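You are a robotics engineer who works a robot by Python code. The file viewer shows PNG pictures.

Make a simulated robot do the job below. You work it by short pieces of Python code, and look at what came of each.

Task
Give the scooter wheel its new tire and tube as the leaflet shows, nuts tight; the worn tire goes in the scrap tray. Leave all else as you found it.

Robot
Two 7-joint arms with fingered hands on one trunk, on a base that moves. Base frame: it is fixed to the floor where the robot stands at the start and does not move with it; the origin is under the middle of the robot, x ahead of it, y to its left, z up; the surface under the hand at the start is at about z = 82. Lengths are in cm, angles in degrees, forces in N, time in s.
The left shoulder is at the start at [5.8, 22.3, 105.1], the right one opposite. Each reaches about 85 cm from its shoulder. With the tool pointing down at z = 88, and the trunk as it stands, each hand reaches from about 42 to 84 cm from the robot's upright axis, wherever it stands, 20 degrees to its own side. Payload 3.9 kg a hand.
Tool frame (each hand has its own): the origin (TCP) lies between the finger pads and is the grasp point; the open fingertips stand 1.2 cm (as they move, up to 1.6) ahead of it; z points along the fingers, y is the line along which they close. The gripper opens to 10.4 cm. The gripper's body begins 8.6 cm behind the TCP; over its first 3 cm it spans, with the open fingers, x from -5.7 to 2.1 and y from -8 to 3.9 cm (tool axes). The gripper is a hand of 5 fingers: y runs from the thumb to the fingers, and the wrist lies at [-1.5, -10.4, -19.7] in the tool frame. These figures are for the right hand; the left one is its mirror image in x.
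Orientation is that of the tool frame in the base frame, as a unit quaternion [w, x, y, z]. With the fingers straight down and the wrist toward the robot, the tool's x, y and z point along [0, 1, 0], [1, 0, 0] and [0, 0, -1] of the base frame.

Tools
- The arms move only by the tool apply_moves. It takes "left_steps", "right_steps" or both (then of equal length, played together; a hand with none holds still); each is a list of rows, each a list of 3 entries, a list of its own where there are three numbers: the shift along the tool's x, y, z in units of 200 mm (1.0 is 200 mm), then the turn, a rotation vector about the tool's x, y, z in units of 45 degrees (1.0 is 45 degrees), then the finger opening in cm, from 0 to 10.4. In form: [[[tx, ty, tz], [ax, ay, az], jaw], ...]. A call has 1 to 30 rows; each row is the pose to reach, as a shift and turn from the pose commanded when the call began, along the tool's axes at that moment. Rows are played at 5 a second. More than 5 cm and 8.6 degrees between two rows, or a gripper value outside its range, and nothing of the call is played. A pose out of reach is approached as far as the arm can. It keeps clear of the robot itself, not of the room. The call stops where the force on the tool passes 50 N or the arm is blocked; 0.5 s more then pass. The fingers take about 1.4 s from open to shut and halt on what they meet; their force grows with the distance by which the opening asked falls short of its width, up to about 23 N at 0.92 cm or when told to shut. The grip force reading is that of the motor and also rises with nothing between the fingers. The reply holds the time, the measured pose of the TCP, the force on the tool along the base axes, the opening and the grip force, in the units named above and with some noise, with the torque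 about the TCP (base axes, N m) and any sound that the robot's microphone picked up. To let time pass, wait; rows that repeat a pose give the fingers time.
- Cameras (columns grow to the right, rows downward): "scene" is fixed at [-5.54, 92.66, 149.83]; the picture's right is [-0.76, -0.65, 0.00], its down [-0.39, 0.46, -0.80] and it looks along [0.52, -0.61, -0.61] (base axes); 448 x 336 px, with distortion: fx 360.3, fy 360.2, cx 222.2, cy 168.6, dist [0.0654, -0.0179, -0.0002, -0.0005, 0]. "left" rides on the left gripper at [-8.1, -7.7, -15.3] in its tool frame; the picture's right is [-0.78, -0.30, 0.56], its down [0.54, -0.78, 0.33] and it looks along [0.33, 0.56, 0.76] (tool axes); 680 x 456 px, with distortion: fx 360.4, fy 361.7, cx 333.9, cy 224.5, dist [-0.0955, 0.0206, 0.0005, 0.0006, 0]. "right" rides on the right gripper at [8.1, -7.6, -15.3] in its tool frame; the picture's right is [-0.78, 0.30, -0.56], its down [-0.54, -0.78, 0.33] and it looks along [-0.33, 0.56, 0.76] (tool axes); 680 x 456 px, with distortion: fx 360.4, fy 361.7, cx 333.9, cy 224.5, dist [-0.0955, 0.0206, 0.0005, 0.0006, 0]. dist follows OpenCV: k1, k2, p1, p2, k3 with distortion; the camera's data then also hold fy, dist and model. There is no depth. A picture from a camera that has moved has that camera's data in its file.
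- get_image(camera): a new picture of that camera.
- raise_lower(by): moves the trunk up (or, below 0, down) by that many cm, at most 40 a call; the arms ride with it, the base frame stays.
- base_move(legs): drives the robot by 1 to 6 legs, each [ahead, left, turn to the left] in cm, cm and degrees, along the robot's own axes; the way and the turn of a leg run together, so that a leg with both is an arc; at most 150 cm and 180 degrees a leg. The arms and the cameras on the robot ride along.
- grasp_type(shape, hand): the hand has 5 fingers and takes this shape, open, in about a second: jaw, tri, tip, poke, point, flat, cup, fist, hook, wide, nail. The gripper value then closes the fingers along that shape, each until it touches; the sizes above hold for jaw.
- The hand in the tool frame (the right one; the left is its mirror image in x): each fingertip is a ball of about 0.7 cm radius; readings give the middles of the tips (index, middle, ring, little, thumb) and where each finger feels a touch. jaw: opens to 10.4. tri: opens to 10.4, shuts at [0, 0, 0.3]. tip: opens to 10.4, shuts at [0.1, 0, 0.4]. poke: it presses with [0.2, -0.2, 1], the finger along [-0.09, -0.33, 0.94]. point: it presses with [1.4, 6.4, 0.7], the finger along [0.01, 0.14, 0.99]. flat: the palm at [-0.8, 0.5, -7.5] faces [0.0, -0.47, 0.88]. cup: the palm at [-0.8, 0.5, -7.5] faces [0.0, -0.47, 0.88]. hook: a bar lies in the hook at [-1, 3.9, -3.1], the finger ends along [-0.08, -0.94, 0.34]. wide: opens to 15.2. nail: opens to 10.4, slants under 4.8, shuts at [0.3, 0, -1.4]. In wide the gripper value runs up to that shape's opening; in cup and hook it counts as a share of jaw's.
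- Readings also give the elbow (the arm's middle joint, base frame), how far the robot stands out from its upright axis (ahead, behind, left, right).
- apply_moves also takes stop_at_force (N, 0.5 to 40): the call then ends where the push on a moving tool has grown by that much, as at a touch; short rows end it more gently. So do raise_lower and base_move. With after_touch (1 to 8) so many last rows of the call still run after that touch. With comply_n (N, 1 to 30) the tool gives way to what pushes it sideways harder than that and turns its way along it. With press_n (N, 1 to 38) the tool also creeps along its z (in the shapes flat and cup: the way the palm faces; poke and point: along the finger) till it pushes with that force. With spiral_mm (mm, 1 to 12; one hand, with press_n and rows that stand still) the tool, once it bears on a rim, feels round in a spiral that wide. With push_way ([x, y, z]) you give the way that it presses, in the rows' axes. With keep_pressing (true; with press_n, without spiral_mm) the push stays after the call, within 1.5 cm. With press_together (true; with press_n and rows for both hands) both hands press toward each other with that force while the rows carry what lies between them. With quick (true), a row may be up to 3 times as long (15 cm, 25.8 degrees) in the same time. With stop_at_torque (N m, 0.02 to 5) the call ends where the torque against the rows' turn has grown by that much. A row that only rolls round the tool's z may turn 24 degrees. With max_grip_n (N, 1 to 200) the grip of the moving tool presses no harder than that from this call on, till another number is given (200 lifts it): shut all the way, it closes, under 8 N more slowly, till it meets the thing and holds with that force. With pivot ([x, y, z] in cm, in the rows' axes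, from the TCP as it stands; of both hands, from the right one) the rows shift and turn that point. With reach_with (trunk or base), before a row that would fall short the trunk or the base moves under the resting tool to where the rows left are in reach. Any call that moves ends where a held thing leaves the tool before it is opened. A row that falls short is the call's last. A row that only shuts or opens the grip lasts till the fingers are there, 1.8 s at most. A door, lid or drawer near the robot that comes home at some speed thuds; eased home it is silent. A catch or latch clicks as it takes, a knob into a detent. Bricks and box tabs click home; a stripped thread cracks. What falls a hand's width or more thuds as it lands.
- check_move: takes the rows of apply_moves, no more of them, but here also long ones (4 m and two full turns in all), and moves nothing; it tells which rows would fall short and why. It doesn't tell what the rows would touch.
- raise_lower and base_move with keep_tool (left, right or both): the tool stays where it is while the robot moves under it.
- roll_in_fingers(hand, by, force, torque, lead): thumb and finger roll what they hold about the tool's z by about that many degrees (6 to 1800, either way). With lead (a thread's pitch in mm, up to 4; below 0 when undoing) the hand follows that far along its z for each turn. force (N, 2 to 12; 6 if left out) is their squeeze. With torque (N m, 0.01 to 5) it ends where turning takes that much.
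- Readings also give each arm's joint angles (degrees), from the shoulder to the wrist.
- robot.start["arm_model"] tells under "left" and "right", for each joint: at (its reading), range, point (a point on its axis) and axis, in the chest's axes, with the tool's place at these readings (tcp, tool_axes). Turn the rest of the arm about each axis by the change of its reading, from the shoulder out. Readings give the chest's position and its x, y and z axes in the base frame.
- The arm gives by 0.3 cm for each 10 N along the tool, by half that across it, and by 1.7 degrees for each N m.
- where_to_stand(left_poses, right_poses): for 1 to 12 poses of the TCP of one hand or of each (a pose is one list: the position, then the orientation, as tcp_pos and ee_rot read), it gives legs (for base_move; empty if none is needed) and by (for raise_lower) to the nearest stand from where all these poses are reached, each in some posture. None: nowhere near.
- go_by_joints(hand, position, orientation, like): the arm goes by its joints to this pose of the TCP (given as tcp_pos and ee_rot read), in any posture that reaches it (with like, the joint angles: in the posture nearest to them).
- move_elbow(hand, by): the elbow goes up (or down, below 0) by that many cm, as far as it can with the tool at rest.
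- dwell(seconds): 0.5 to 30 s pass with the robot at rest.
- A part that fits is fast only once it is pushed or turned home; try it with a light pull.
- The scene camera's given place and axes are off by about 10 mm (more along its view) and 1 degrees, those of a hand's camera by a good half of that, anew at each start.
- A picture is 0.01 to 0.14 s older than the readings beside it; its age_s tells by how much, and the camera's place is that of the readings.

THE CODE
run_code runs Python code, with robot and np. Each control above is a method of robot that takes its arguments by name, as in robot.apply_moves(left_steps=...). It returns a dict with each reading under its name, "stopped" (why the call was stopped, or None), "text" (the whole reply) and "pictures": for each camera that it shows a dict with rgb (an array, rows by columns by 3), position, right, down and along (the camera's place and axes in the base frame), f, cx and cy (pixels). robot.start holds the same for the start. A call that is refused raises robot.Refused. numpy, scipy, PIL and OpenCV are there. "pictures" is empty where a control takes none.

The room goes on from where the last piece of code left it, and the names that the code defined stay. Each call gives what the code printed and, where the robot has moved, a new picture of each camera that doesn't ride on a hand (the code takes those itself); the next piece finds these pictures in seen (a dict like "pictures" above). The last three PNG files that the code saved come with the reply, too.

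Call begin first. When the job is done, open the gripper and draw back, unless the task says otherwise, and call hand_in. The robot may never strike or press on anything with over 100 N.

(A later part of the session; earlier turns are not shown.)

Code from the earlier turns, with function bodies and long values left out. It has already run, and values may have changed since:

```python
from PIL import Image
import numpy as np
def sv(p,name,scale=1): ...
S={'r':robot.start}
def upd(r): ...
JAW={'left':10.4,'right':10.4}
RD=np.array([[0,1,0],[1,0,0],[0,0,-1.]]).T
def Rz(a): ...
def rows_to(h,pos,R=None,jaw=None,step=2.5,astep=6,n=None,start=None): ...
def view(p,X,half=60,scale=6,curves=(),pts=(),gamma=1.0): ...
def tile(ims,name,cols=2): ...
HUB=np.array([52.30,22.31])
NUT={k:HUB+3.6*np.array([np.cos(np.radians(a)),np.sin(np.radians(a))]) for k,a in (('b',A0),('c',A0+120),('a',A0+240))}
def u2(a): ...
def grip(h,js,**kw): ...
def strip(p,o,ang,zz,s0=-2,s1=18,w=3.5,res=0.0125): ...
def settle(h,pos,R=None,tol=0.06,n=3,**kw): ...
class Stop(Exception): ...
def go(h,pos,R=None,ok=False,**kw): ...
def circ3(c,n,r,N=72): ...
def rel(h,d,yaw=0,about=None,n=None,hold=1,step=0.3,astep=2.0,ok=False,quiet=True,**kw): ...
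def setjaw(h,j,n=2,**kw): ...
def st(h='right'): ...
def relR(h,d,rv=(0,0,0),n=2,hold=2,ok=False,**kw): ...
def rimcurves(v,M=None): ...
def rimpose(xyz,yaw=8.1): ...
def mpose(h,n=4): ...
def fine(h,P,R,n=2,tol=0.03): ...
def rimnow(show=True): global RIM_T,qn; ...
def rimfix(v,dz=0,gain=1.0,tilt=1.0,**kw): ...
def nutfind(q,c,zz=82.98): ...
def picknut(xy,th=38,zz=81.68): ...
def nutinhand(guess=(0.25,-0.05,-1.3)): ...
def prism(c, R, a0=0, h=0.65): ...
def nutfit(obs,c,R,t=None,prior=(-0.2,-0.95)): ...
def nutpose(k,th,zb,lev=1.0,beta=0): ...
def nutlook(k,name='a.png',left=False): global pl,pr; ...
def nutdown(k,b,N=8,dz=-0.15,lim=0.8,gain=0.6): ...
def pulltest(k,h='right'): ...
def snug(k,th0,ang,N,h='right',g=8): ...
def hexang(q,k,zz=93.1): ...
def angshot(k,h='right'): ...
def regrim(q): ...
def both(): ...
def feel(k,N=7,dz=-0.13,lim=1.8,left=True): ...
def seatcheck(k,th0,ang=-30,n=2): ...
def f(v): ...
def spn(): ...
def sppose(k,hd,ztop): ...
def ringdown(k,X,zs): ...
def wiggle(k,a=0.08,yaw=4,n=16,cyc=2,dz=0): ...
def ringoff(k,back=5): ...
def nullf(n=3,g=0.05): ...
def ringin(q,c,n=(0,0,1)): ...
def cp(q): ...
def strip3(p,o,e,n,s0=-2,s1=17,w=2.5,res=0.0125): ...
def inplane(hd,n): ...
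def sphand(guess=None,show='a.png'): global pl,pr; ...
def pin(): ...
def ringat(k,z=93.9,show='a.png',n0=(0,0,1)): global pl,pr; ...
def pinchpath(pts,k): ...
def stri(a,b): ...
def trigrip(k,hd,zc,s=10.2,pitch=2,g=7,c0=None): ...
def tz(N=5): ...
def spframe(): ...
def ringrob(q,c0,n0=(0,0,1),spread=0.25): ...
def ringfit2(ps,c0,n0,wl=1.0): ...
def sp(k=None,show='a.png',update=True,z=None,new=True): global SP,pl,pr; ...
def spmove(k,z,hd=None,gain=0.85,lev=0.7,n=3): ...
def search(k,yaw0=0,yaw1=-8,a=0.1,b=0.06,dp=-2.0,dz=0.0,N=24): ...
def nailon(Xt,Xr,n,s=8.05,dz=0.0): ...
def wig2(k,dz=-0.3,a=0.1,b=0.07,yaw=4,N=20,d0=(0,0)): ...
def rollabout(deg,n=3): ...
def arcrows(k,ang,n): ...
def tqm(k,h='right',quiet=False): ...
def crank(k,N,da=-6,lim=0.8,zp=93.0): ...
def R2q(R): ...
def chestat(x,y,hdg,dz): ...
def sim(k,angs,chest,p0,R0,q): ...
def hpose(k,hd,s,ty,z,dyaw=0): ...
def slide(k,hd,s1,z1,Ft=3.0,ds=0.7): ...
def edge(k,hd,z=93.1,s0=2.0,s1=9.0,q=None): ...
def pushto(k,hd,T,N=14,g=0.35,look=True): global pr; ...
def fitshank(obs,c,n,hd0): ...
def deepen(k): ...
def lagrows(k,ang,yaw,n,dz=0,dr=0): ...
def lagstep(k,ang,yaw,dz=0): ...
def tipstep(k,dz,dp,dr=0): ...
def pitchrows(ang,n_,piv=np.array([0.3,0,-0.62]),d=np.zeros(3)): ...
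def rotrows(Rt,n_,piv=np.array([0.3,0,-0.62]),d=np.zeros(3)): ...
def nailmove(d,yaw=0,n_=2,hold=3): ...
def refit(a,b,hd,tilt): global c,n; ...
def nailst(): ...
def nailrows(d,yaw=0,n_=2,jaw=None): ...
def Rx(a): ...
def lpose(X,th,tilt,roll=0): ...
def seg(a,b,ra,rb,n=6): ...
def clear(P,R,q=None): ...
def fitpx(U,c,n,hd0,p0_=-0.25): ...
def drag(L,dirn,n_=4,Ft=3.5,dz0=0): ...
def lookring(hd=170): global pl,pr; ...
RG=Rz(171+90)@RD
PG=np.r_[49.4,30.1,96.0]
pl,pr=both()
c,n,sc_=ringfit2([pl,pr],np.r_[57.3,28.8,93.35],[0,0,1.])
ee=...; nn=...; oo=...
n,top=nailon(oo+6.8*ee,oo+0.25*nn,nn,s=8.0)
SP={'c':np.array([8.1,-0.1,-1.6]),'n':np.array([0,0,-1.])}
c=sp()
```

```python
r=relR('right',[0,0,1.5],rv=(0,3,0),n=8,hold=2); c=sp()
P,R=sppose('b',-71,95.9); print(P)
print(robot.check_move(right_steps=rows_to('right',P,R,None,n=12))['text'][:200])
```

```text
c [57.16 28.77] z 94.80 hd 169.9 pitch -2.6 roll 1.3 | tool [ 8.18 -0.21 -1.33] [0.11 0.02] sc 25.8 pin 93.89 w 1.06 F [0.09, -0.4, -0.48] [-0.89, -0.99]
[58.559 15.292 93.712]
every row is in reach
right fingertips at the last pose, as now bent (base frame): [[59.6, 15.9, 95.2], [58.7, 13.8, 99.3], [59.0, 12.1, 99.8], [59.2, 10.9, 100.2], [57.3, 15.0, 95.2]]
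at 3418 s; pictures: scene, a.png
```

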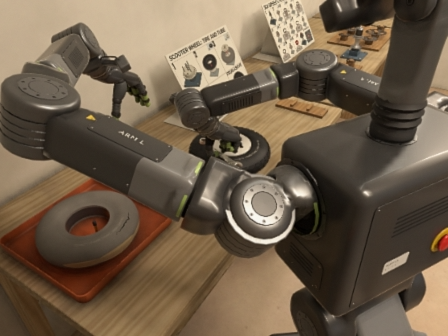

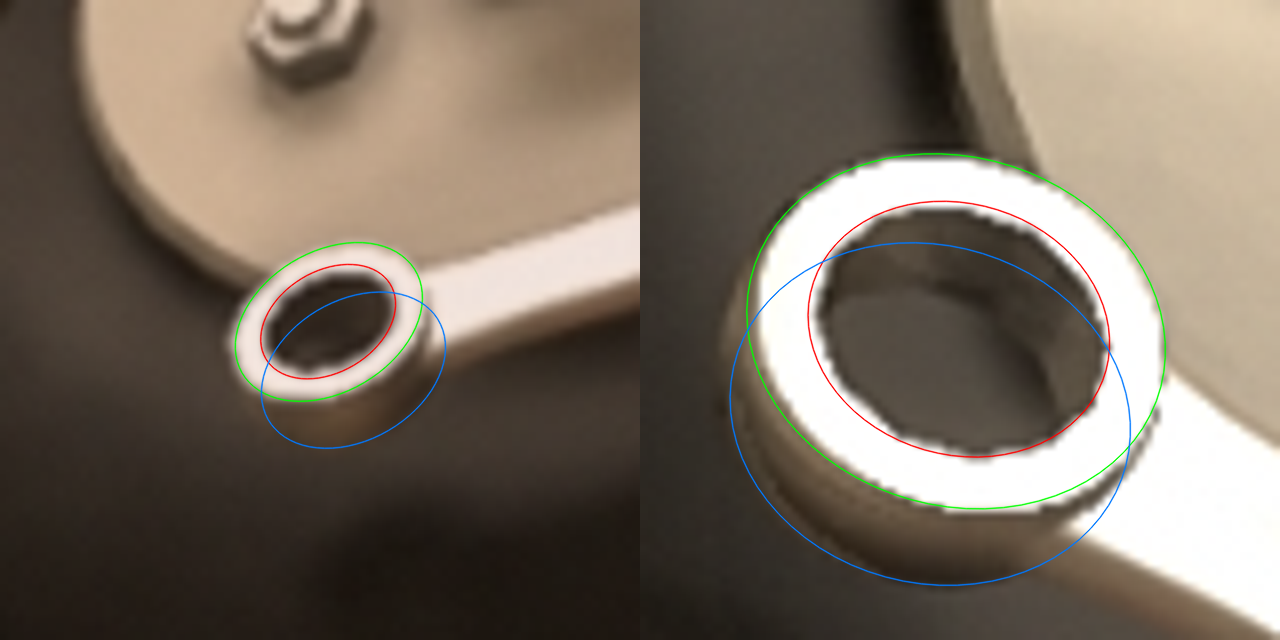

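```python
SP['n']=np.array([0.035,0.0,-1.]); SP['n']/=np.linalg.norm(SP['n'])
r=rel('right',[0.3,-0.6,1.7],step=0.3,hold=0)
P,R=sppose('b',-71,96.2); print(P)
r=go('right',P,R,step=0.6,astep=4,quiet=True,hold=2)
c=sp('b'); print(hexang(pr,'b'),hexang(pl,'b'))
```

```text
[58.585 15.157 94.588]
off [0.32 0.06] z 96.00 hd -74.0 pitch 2.3 roll 3.6 | tool [ 8.14  0.18 -0.98] [-0.    0.07] sc 23.0 pin 95.62 w 1.07 F [0.41, 0.28, -0.5] [-0.89, -0.9]
45.0 1.5
at 3431 s; pictures: scene, a.png
```

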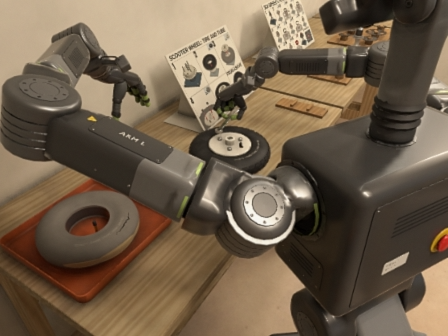

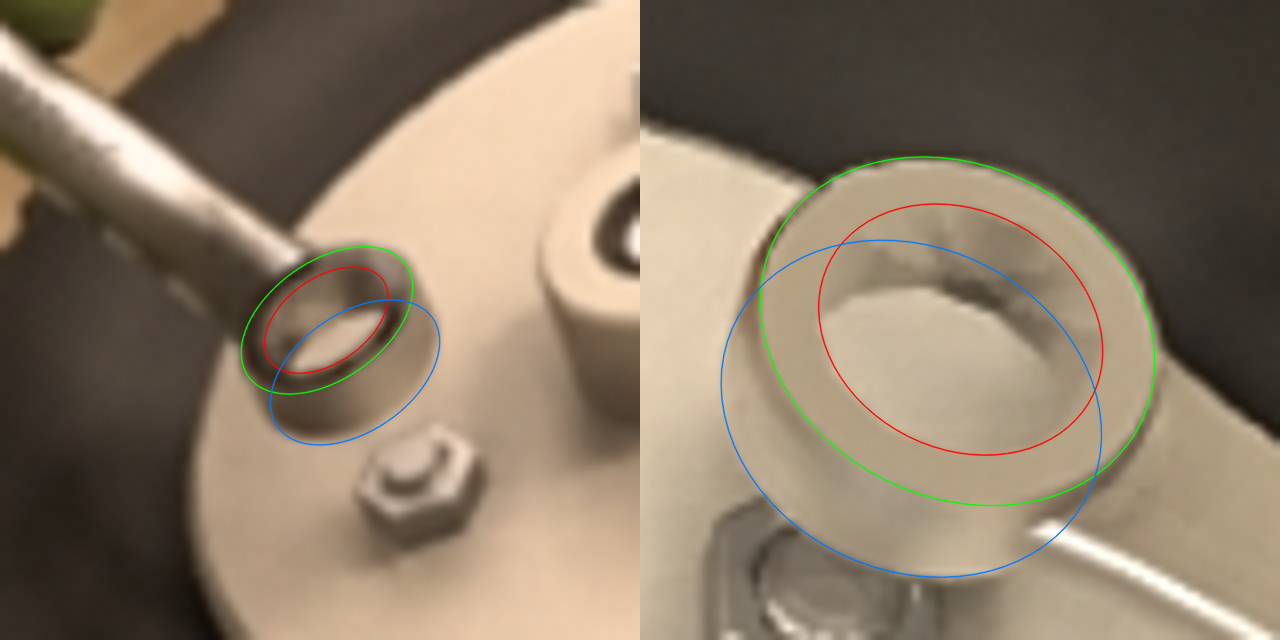

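```python
r=go('left',np.array([66,36,104.]),Rz(-78)@RD,step=1.0,astep=4,quiet=True,hold=0)
spmove('b',94.4,hd=-71,gain=0.85,lev=0.2,n=6); c=sp('b',show=None)
spmove('b',94.0,hd=-71,gain=0.75,lev=0,n=3); c=sp('b')
```

```text
off [0.16 0.05] z 94.42 hd -72.0 pitch 0.2 roll 4.1 | tool [ 8.15  0.33 -1.01] [0.02 0.08] sc 23.0 pin 94.09 w 1.02 F [0.39, -0.69, -1.27] [-0.94, -1.0]
off [-0.15 -0.15] z 94.14 hd -69.1 pitch 0.3 roll 6.6 | tool [ 8.12  0.12 -1.09] [0.02 0.13] sc 21.7 pin 93.72 w 0.98 F [0.08, -0.53, -0.7] [-0.88, -0.98]
at 3445 s; pictures: scene, a.png
```

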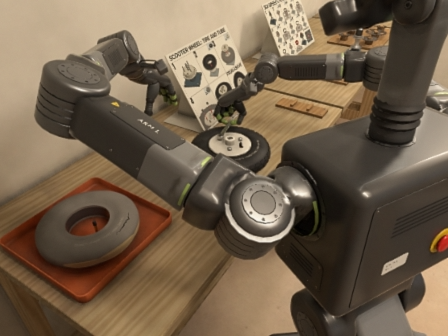

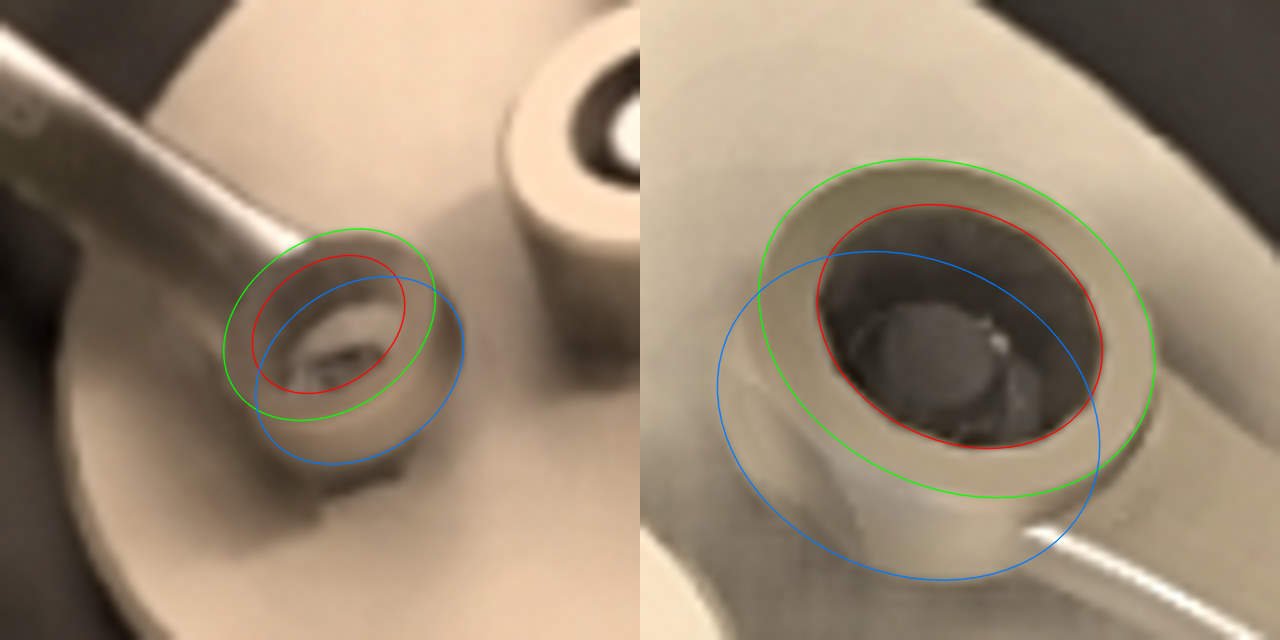

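```python
rollabout(5); rel('right',[0.16,0.14,0],n=2,hold=2); c=sp('b')
```

```text
off [0.31 0.13] z 94.00 hd -71.0 pitch -2.7 roll 3.7 | tool [ 8.16  0.41 -0.92] [0.07 0.16] sc 23.1 pin 93.74 w 0.88 F [-0.08, 0.21, -0.63] [-0.86, -0.99]
at 3451 s; pictures: scene, a.png
```

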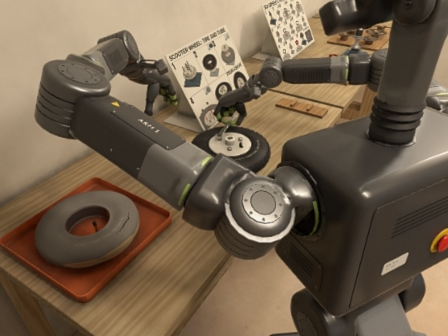

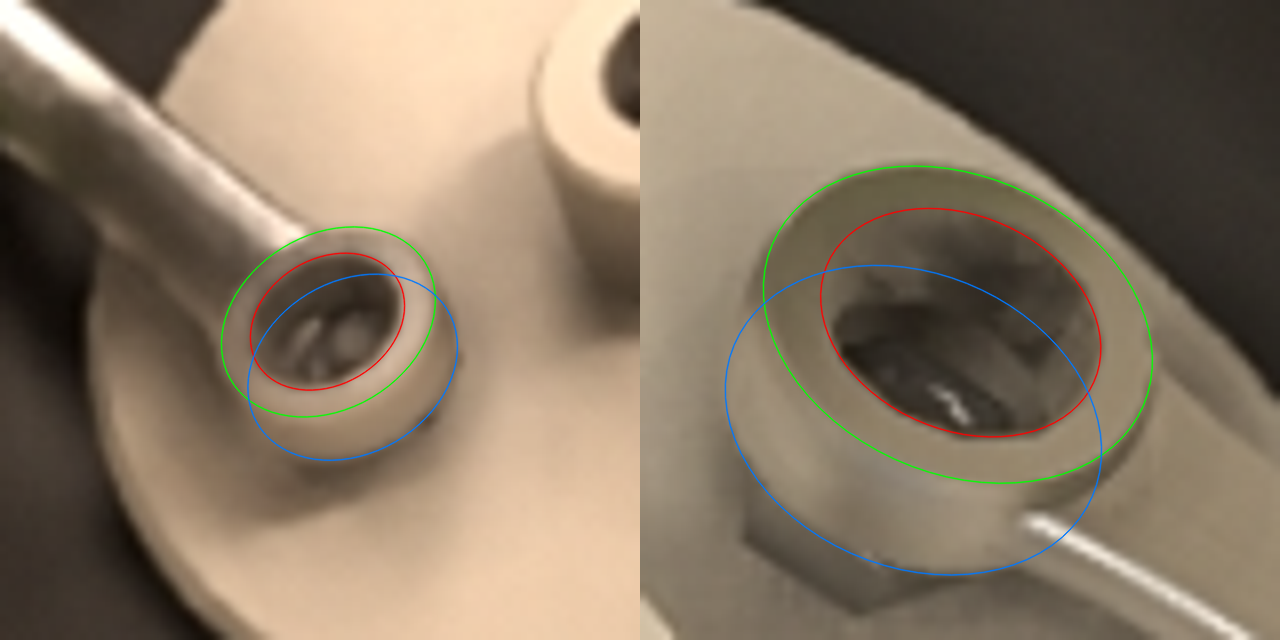

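```python
wig2('b',dz=-0.3,d0=(-0.22,-0.09),a=0.08,b=0.06,yaw=3,N=18); c=sp('b')
```

```text
off [0.22 0.09] z 94.06 hd -71.5 pitch -1.1 roll 4.6 | tool [ 8.21  0.56 -1.35] [0.04 0.18] sc 21.8 pin 93.35 w 0.88 F [-0.13, 0.05, -0.22] [-0.89, -0.88]
at 3460 s; pictures: scene, a.png
```

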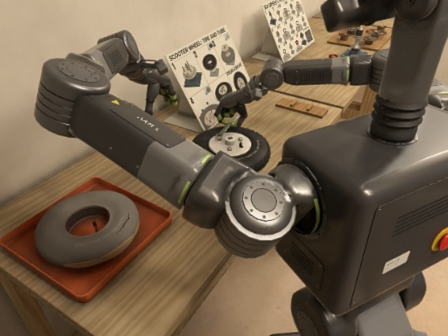

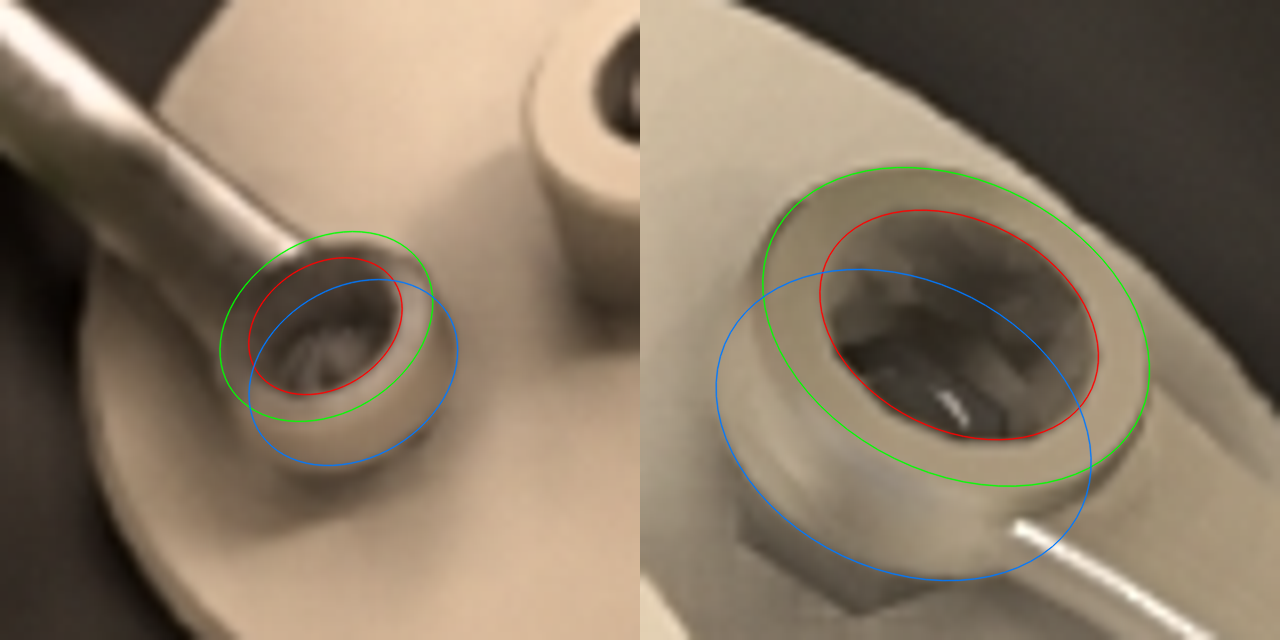

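```python
for i in range(9):
    if S['r']['right_mean force'][2]>0.6: break
    r=rel('right',[0,0,-0.1],n=1,hold=3)
print(pin(),S['r']['right_mean force'],S['r']['right_gripper_width'])
r=setjaw('right',2.4,n=4); r=rel('right',[0,0,0.7],n=3,hold=1)
pl,pr=both()
c,n,sc_=ringfit2([pl,pr],np.r_[NUT['b']+[0.2,0.1],94.0],[0,0,1.]); print(c[:2]-NUT['b'],c[2],n,sc_)
tile([view(q,c,half=40,scale=8,curves=[circ3(c,n,0.735),circ3(c,n,1.02),circ3(c-0.9*n,n,1.02)]) for q in (pl,pr)],'a.png')
o=c-0.28*np.array([0,0,1.]); e=inplane(-71.5,np.r_[0.1*u2(-71.5),1]); n_=np.r_[0.1*u2(-71.5),1]/np.hypot(0.1,1); f_=np.cross(n_,e)
tile([strip3(q,o,e,n_,s0=-2,s1=16,w=2.2) for q in (pr,pl)],'b.png',cols=1)
```

```text
[58.561 15.303 92.529] [-0.05, -1.54, 2.17] 0.9
[-0.238  0.185] 93.73522653048292 [0.063 0.019 0.998] 16.882745628505806
at 3478 s; pictures: scene, a.png, b.png
```

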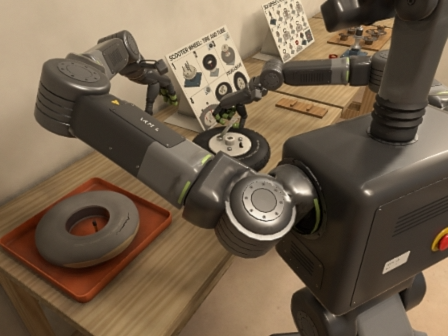

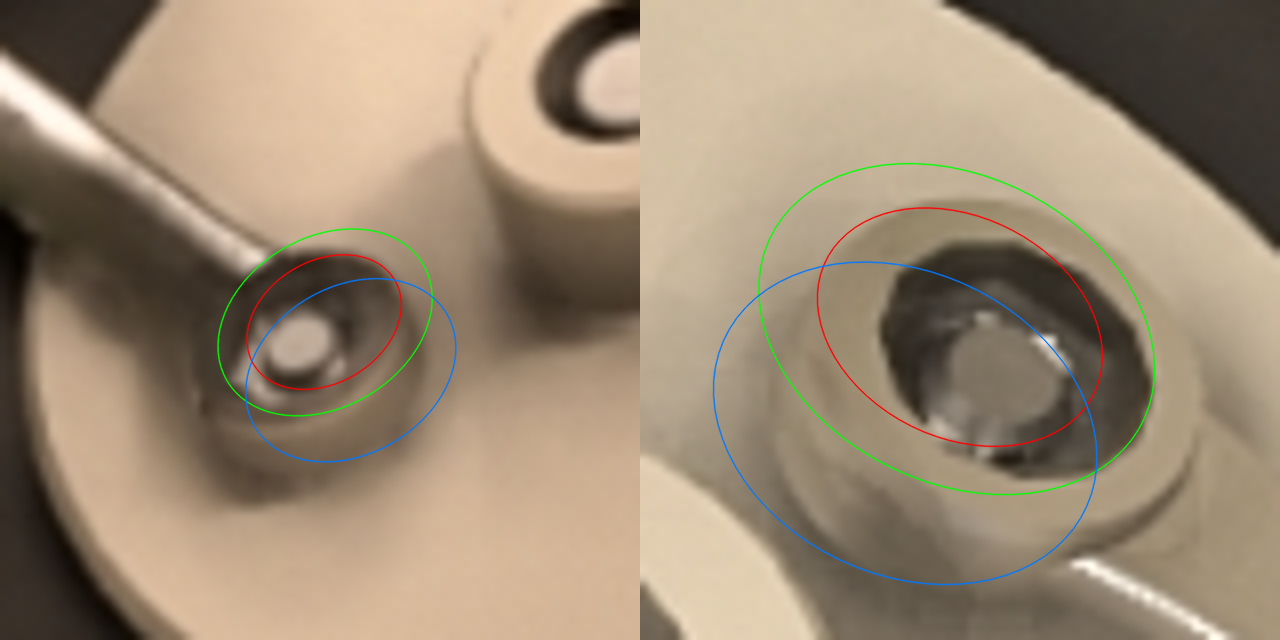

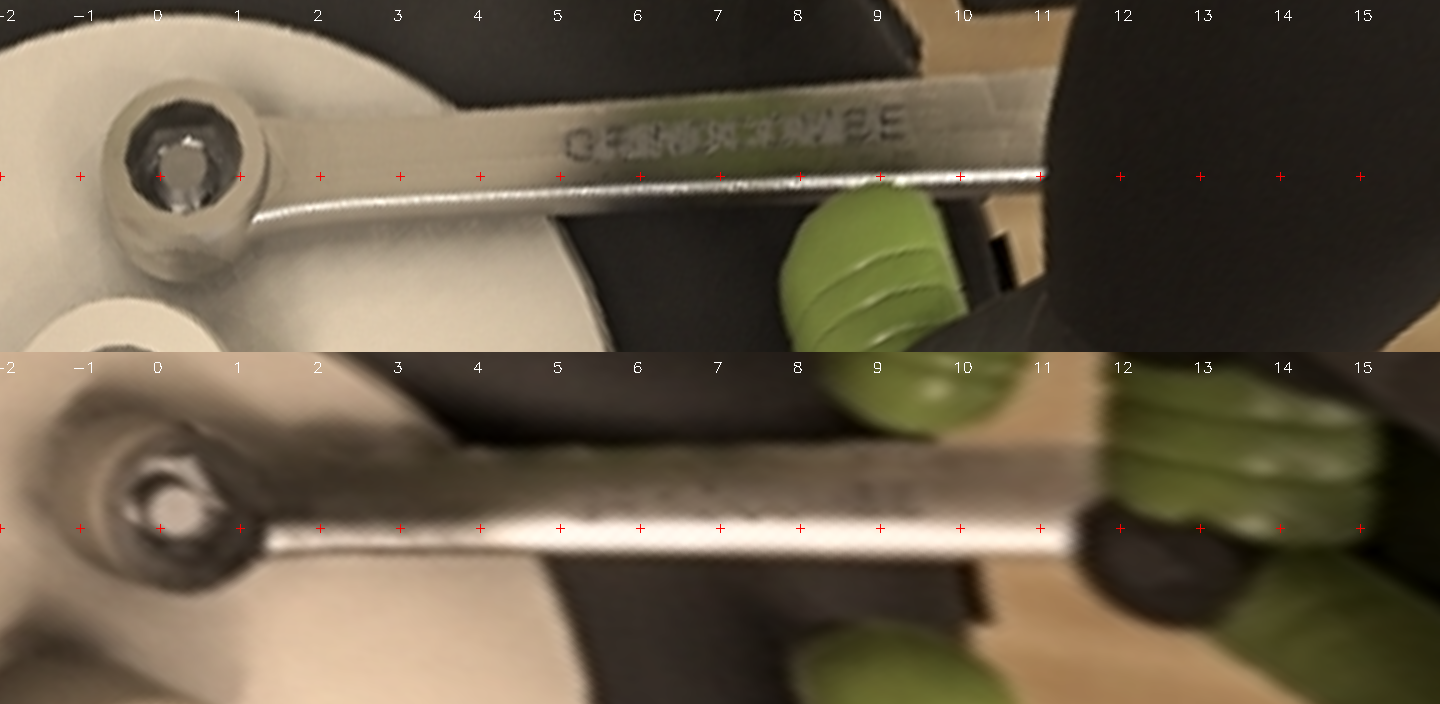

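```python
c,n,sc_=ringfit2([pl,pr],np.r_[NUT['b'],93.5],[0,0,1.]); print(c[:2]-NUT['b'],c[2],n,sc_)
hd=edge('b',-71,z=93.05); print(hd)
P,R=hpose('b',hd,8.05,-0.12,92.75)
r=go('right',P,R,jaw=2.4,step=0.3,astep=2,quiet=True,hold=1); settle('right',P,R,tol=0.08,n=2)
r=relR('right',[0,0,-1.2],n=12,hold=0,stop_at_force=2,ok=True); r=upd(robot.dwell(seconds=0.5)); st(); print(S['r'].get('right_touch'))
pl,pr=both()
tile([view(q,c,half=40,scale=8,curves=[circ3(c,n,0.735),circ3(c,n,1.02),circ3(c-0.9*n,n,1.02)]) for q in (pl,pr)],'a.png')
Image.fromarray(strip(pr,NUT['b'],hd,93.05,s0=-2,s1=11,w=2.5,res=0.01)).save('b.png')
```

```text
[ 0.004 -0.041] 93.551913883783 [0.049 0.012 0.999] 20.278700689084154
-72.50000000000003
[58.51 15.12 91.63] F [-0.14, -0.58, 1.66] Ttool [ 0.    0.03 -0.01] w 2.47 gf 0.1 tipz [-1.39, -4.79, -5.56, -6.19, -1.45]
[None, None, None, None, [0.22, -2.0, -0.7]]
at 3489 s; pictures: scene, a.png, b.png
```

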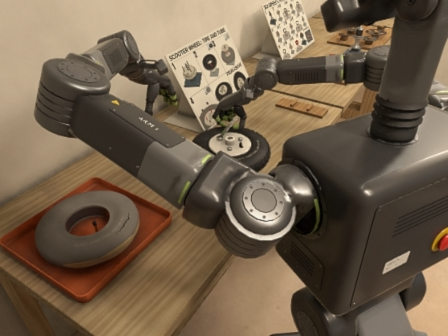

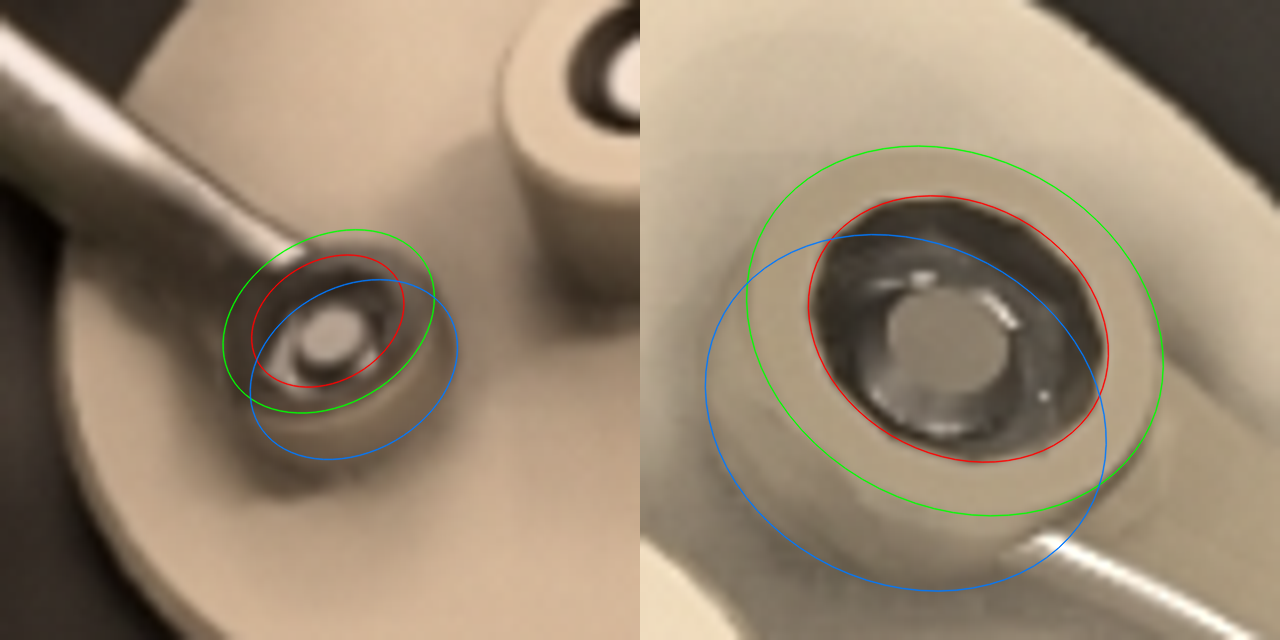

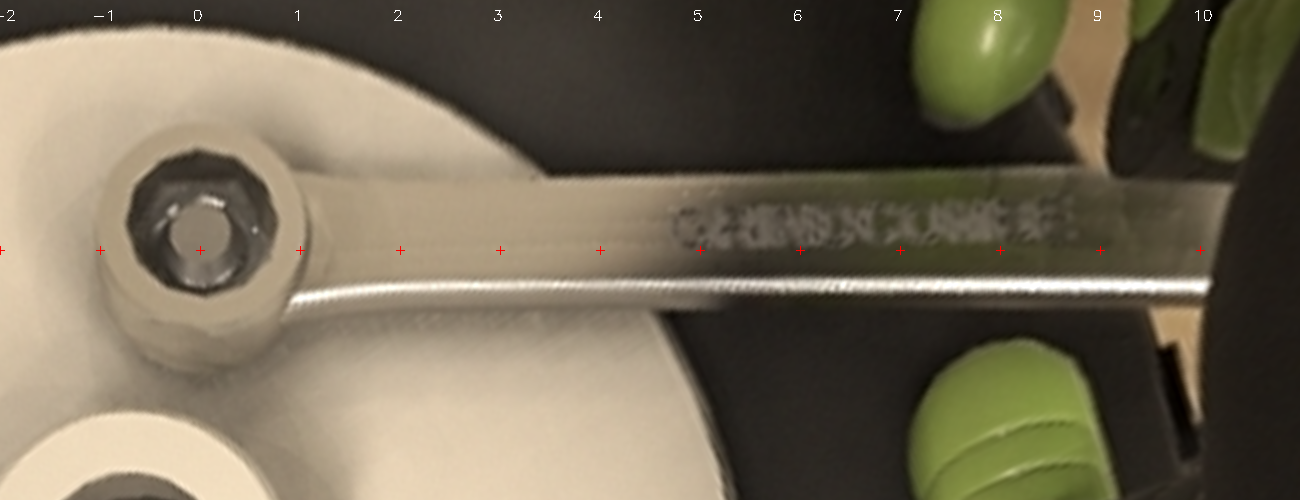

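```python
r=grip('right',[1.9,1.6,0,0,0],max_grip_n=5); r=upd(robot.dwell(seconds=0.5)); st(); print(S['r'].get('right_touch'))
r=rel('right',[0,0,0.3],n=3,hold=3); nullf()
S['ring']=(c,n,-71.5); wig2('b',dz=0,a=0.04,b=0.05,yaw=2.5,N=10); c=sp('b',z=93.45,show=None)
r=grip('right',[0,0,0],max_grip_n=10); r=upd(robot.dwell(seconds=0.5))
t=crank('b',8,da=-5,lim=0.75,zp=92.9)
c=sp('b',z=93.45)
```

```text
right t 3492.3 pos [58.53, 15.14, 91.6] q [0.001, 0.589, 0.808, 0.001] F [0.4, -0.1, -0.1] T [0.01, -0.02, -0.03] w 1.74 gf 4.9 stop stopped in row 1 (right hand): the held thing left the tool; the commanded pose is now the measured one
   >> left_mean force: [0.4, 0.06, 0.14]
   >> right_mean force: [0.34, -0.39, 0.69]
   >> right_touch: [[-0.08, 0.85, -0.89], -, -, -, -]
   >> right joints allow a turn about the tool's z of: [130.0, -60.0]
   >> stopped in row 1 (right hand): the held thing left the tool; the commanded pose is now the measured one
   tips [[0.33, 1.42, -1.51], [-0.89, -0.42, -5.0], [-2.47, -0.62, -5.7], [-3.59, -0.78, -6.34], [0.26, -1.48, -1.68]]
[58.52 15.14 91.65] F [-1.01, -0.17, 1.31] Ttool [-0.04 -0.01 -0.03] w 1.86 gf 0.2 tipz [-1.46, -4.71, -5.51, -6.14, -1.54]
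[[0.58, 1.15, -0.72], None, None, None, None]
F [0.22, -0.41, 1.15]
off [-0.03 -0.02] z 93.05 hd -72.1 pitch 0.6 roll -0.5 | tool [ 8.17 -0.09 -0.88] [-0.01 -0.01] sc 17.7 pin 93.05 w 0.59 F [-0.51, -0.85, 3.14] [-0.83, -1.06]
right t 3502.8 pos [58.47, 15.05, 92.17] q [0.0, 0.589, 0.808, 0.005] F [0.4, -0.9, 4.0] T [0.03, -0.02, 0.0] w 0.49 gf 10.3 stop None
   >> left_mean force: [-0.04, 0.51, 0.1]
   >> right_mean force: [-0.52, -0.55, 3.64]
   >> right_touch: [[0.61, 0.2, -0.85], -, -, -, [0.61, -0.46, -1.1]]
   >> right joints allow a turn about the tool's z of: [130.0, -60.0]
   tips [[0.42, 0.64, -1.48], [-0.78, -0.16, -5.82], [-2.45, -0.46, -6.52], [-3.72, -0.44, -6.99], [0.34, -0.99, -1.54]]
hd -71.4 tq -0.08 Fr -0.0 Fz 4.0 Tz 0.03 pin 93.09 w 0.49 gf 9.5 [-0.88, -1.07] []
hd -75.3 tq 0.29 Fr 1.4 Fz 4.1 Tz -0.02 pin 93.09 w 0.42 gf 10.5 [-0.87, -0.97] []
off [ 0.04 -0.02] z 93.00 hd -76.2 pitch 2.3 roll 2.9 | tool [ 8.1  -0.21 -0.79] [-0.03  0.06] sc 17.7 pin 93.09 w 0.42 F [3.86, 0.2, 3.79] [-0.91, -1.0]
at 3507 s; pictures: scene, a.png
```

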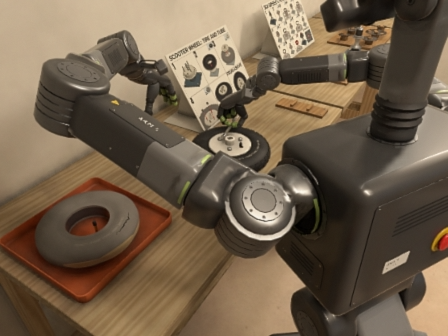

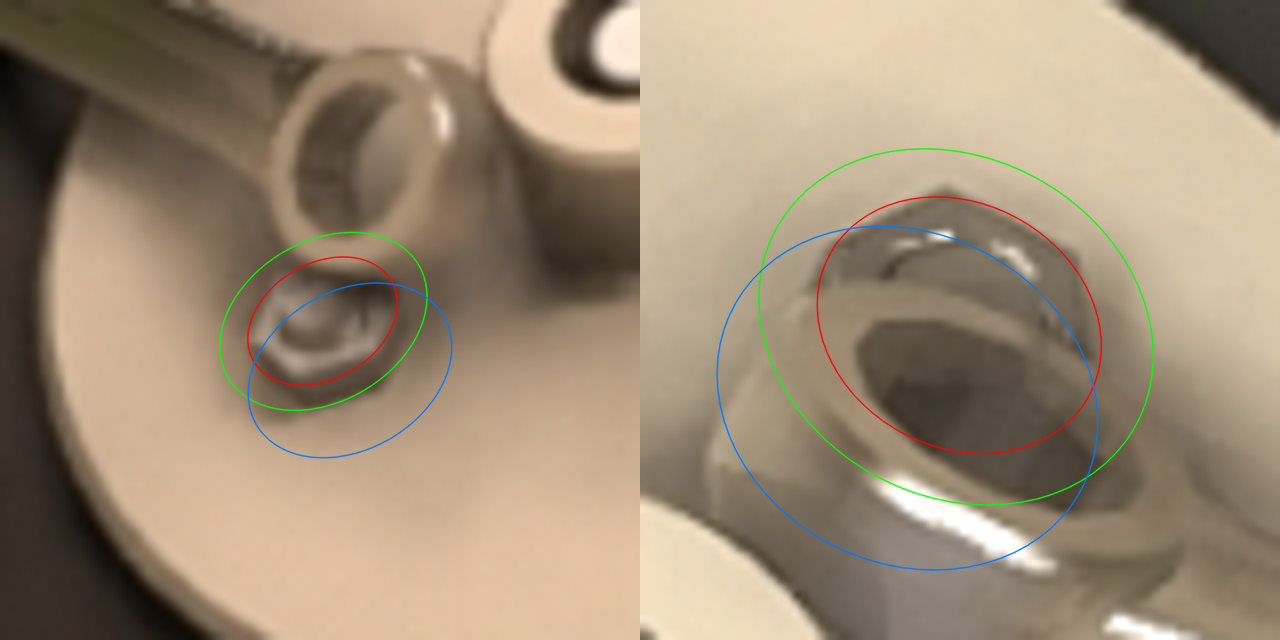

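```python
sv(pr,'a.png',2); sv(pl,'b.png',2); print(S['r']['right_touch'])
_grip=grip
def grip(h,js,**kw):
    r=_grip(h,js,**kw)
    if r['stopped']: raise Stop(r['stopped'])
    return r
```

```text
[[0.68, 0.2, -0.91], None, None, None, [0.62, -0.48, -1.0]]
at 3507 s; pictures: a.png, b.png
```

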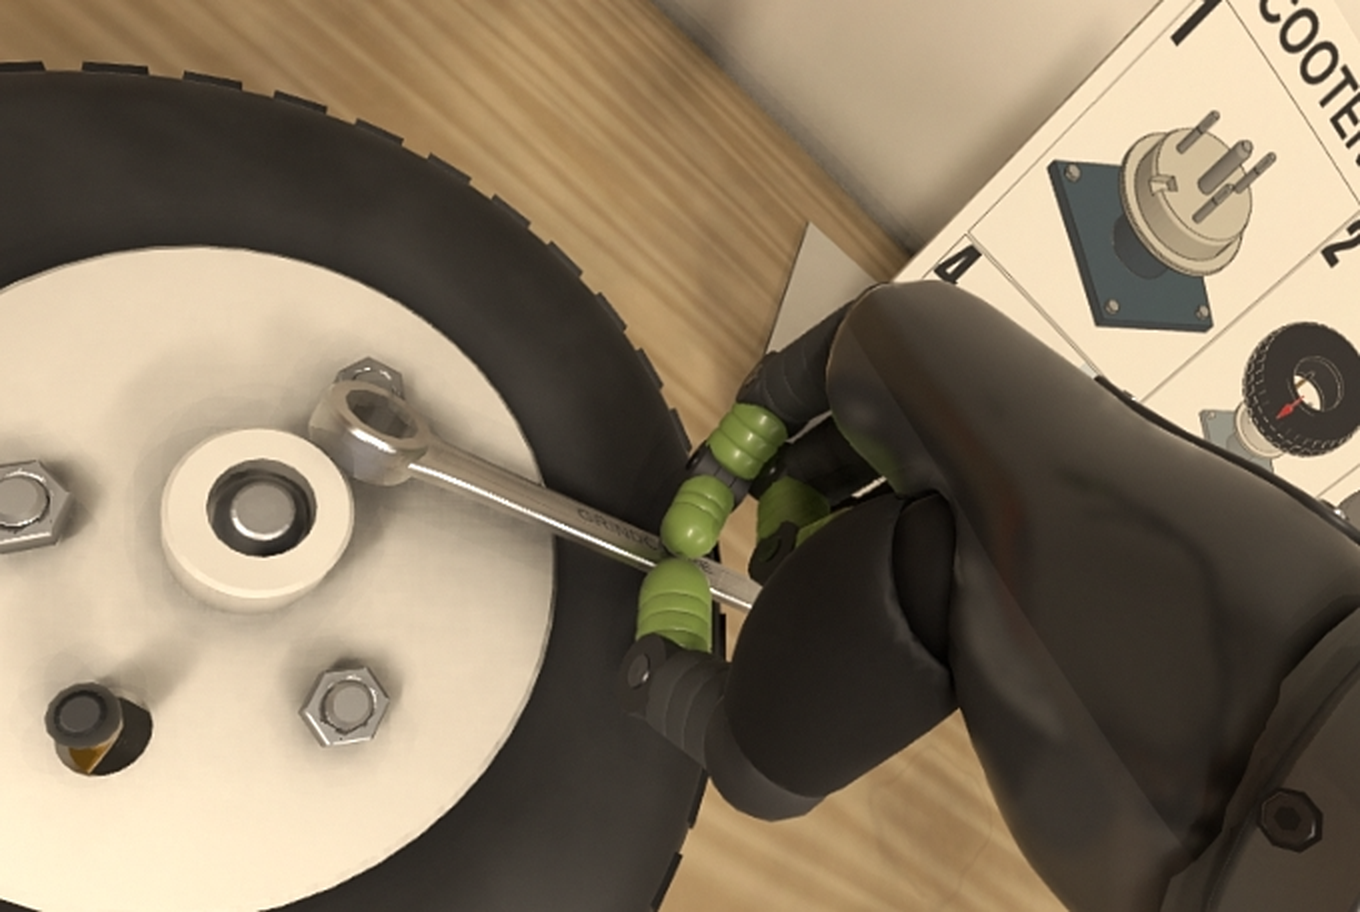

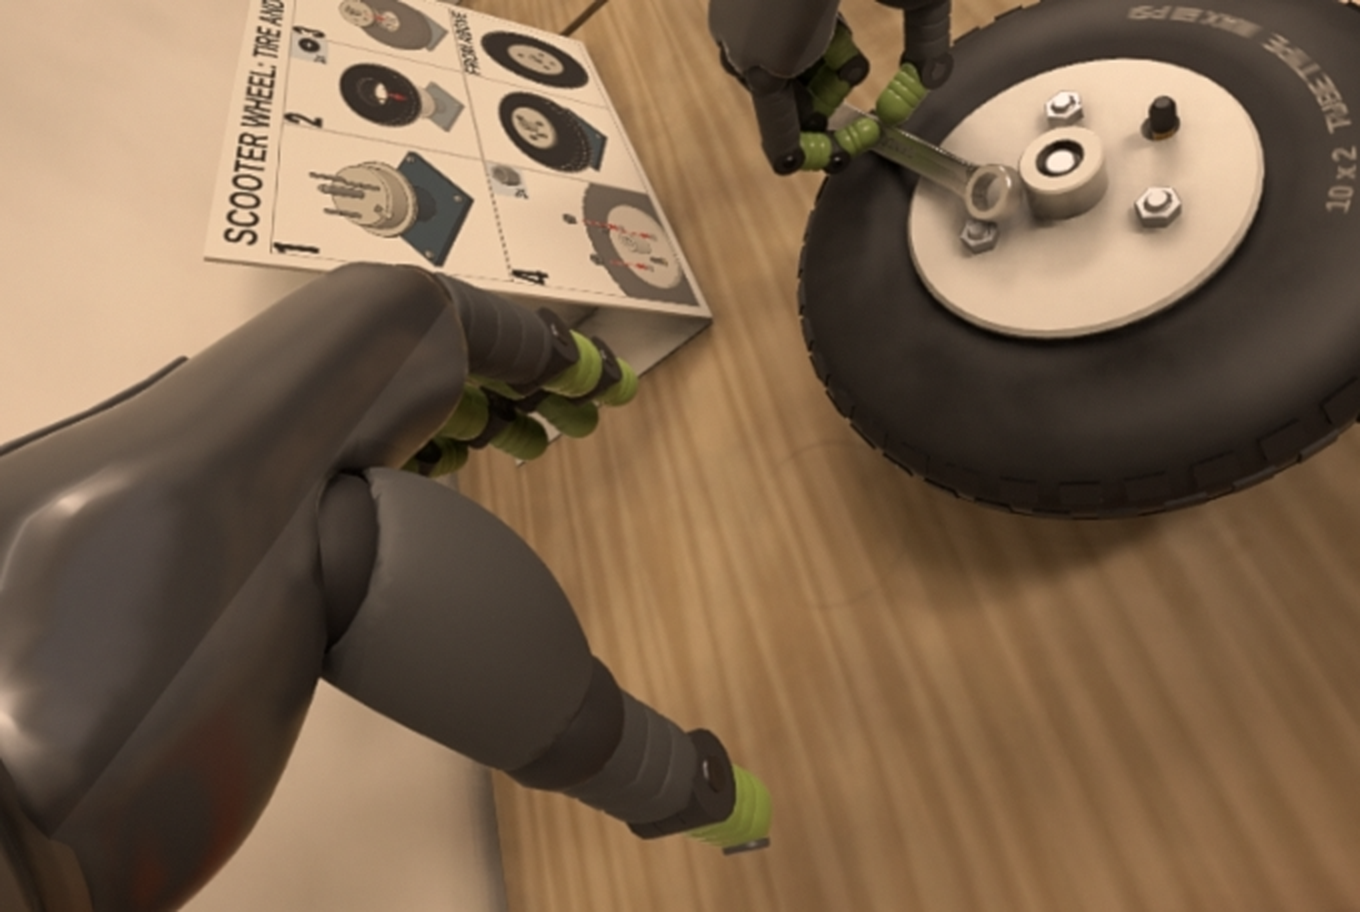

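```python
r=rel('right',[0.1,0,0.05],n=1,hold=2)
r=upd(robot.apply_moves(right_steps=[[[0,0,0],[0,0,0],j] for j in (0.9,1.3,1.7,2.1,2.4,2.4,2.4)])); JAW['right']=2.4; print(r['stopped'])
pl,pr=both(); st(); print(S['r'].get('right_touch'))
tile([strip(q,NUT['b'],-71,93.3,s0=-2,s1=16,w=3) for q in (pr,pl)],'b.png',cols=1)
tile([view(q,np.r_[NUT['b'],93.8],half=50,scale=7) for q in (pl,pr)],'a.png')
```

```text
None
[58.03 14.97 92.36] F [0.17, 0.09, -0.1] Ttool [-0.02 -0.   -0.01] w 2.39 gf 0.0 tipz [-1.38, -4.81, -5.49, -6.26, -1.51]
None
at 3516 s; pictures: scene, b.png, a.png
```

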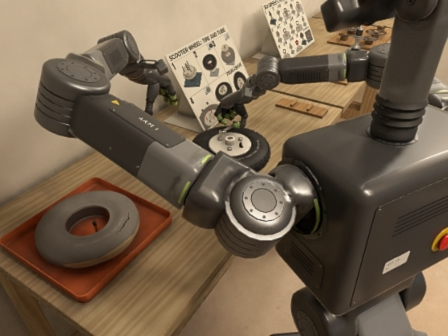

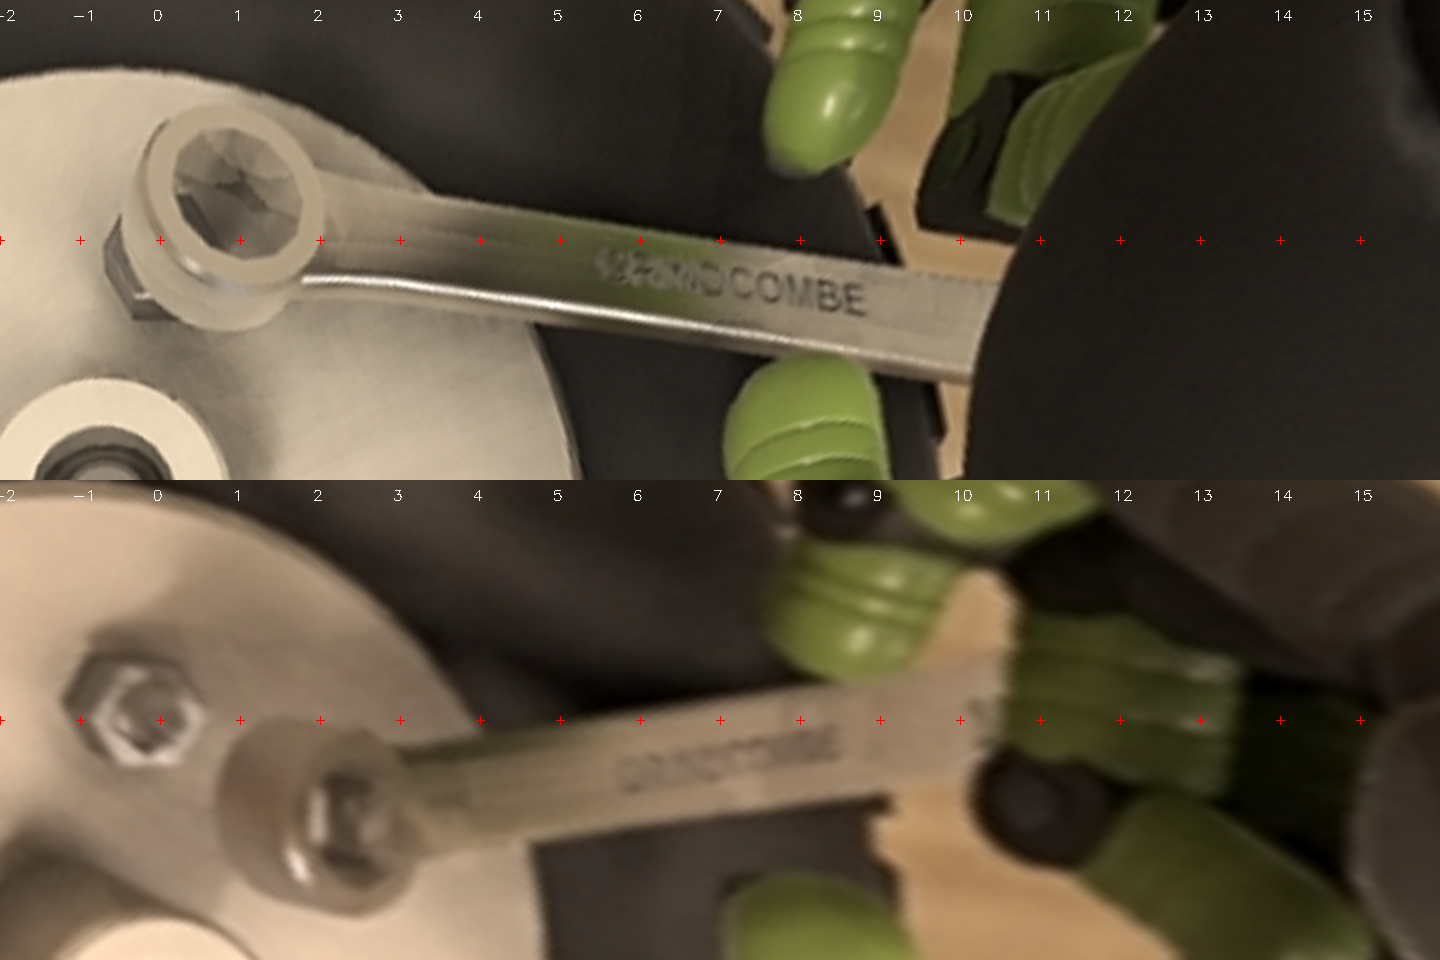

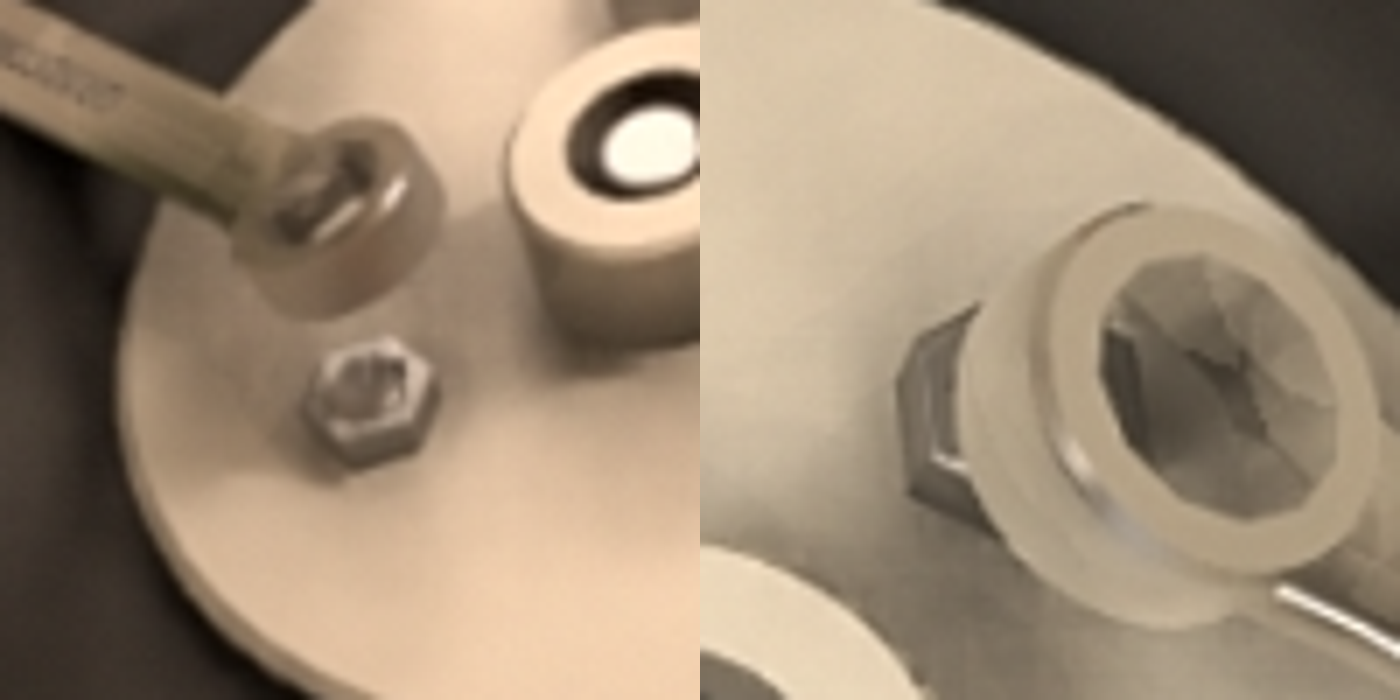

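```python
o=np.r_[NUT['b'],93.3]; e=np.r_[u2(-71),0]; f_=np.r_[u2(19),0]; oo,ee,ff=o,e,f_
refit((1.0,0.6),(2.4,-1.25),-71,15)
ee,nn,oo=fitshank([(pr,(5.45,-0.3),4.7),(pr,(8.85,-0.76),8.77),(pl,(5.7,-0.72),4.7),(pl,(8.5,-0.3),8.77)],c,n,-72); ff=np.cross(nn,ee)
print(oo+8.05*ee,nn,np.linalg.norm((oo+7.5*ee)[:2]-HUB))
tile([strip3(q,oo,ee,nn,s0=-2,s1=14,w=2.2) for q in (pr,pl)],'b.png',cols=1)
tile([view(q,c,half=50,scale=7,curves=[circ3(c,n,0.735),circ3(c,n,1.02),circ3(c-0.9*n,n,1.02)]) for q in (pl,pr)],'a.png')
```

```text
[55.573 21.865 95.297] [0.03, 0.03]
[55.535 21.853 95.372] [ 0.194 -0.224  0.955] 21.380204158603267 17.250468440183763
hd -69.9 pitch -15.4 [-0.     0.008 -0.043] [ 0.2  0.1 -0.6 -0.2 -0.3 -0.2 -0.2 -0.5 -0.   0.1 -0.3]
[58.151 14.633 92.924] [ 0.19  -0.212  0.959] 9.147471156340934
at 3516 s; pictures: b.png, a.png
```

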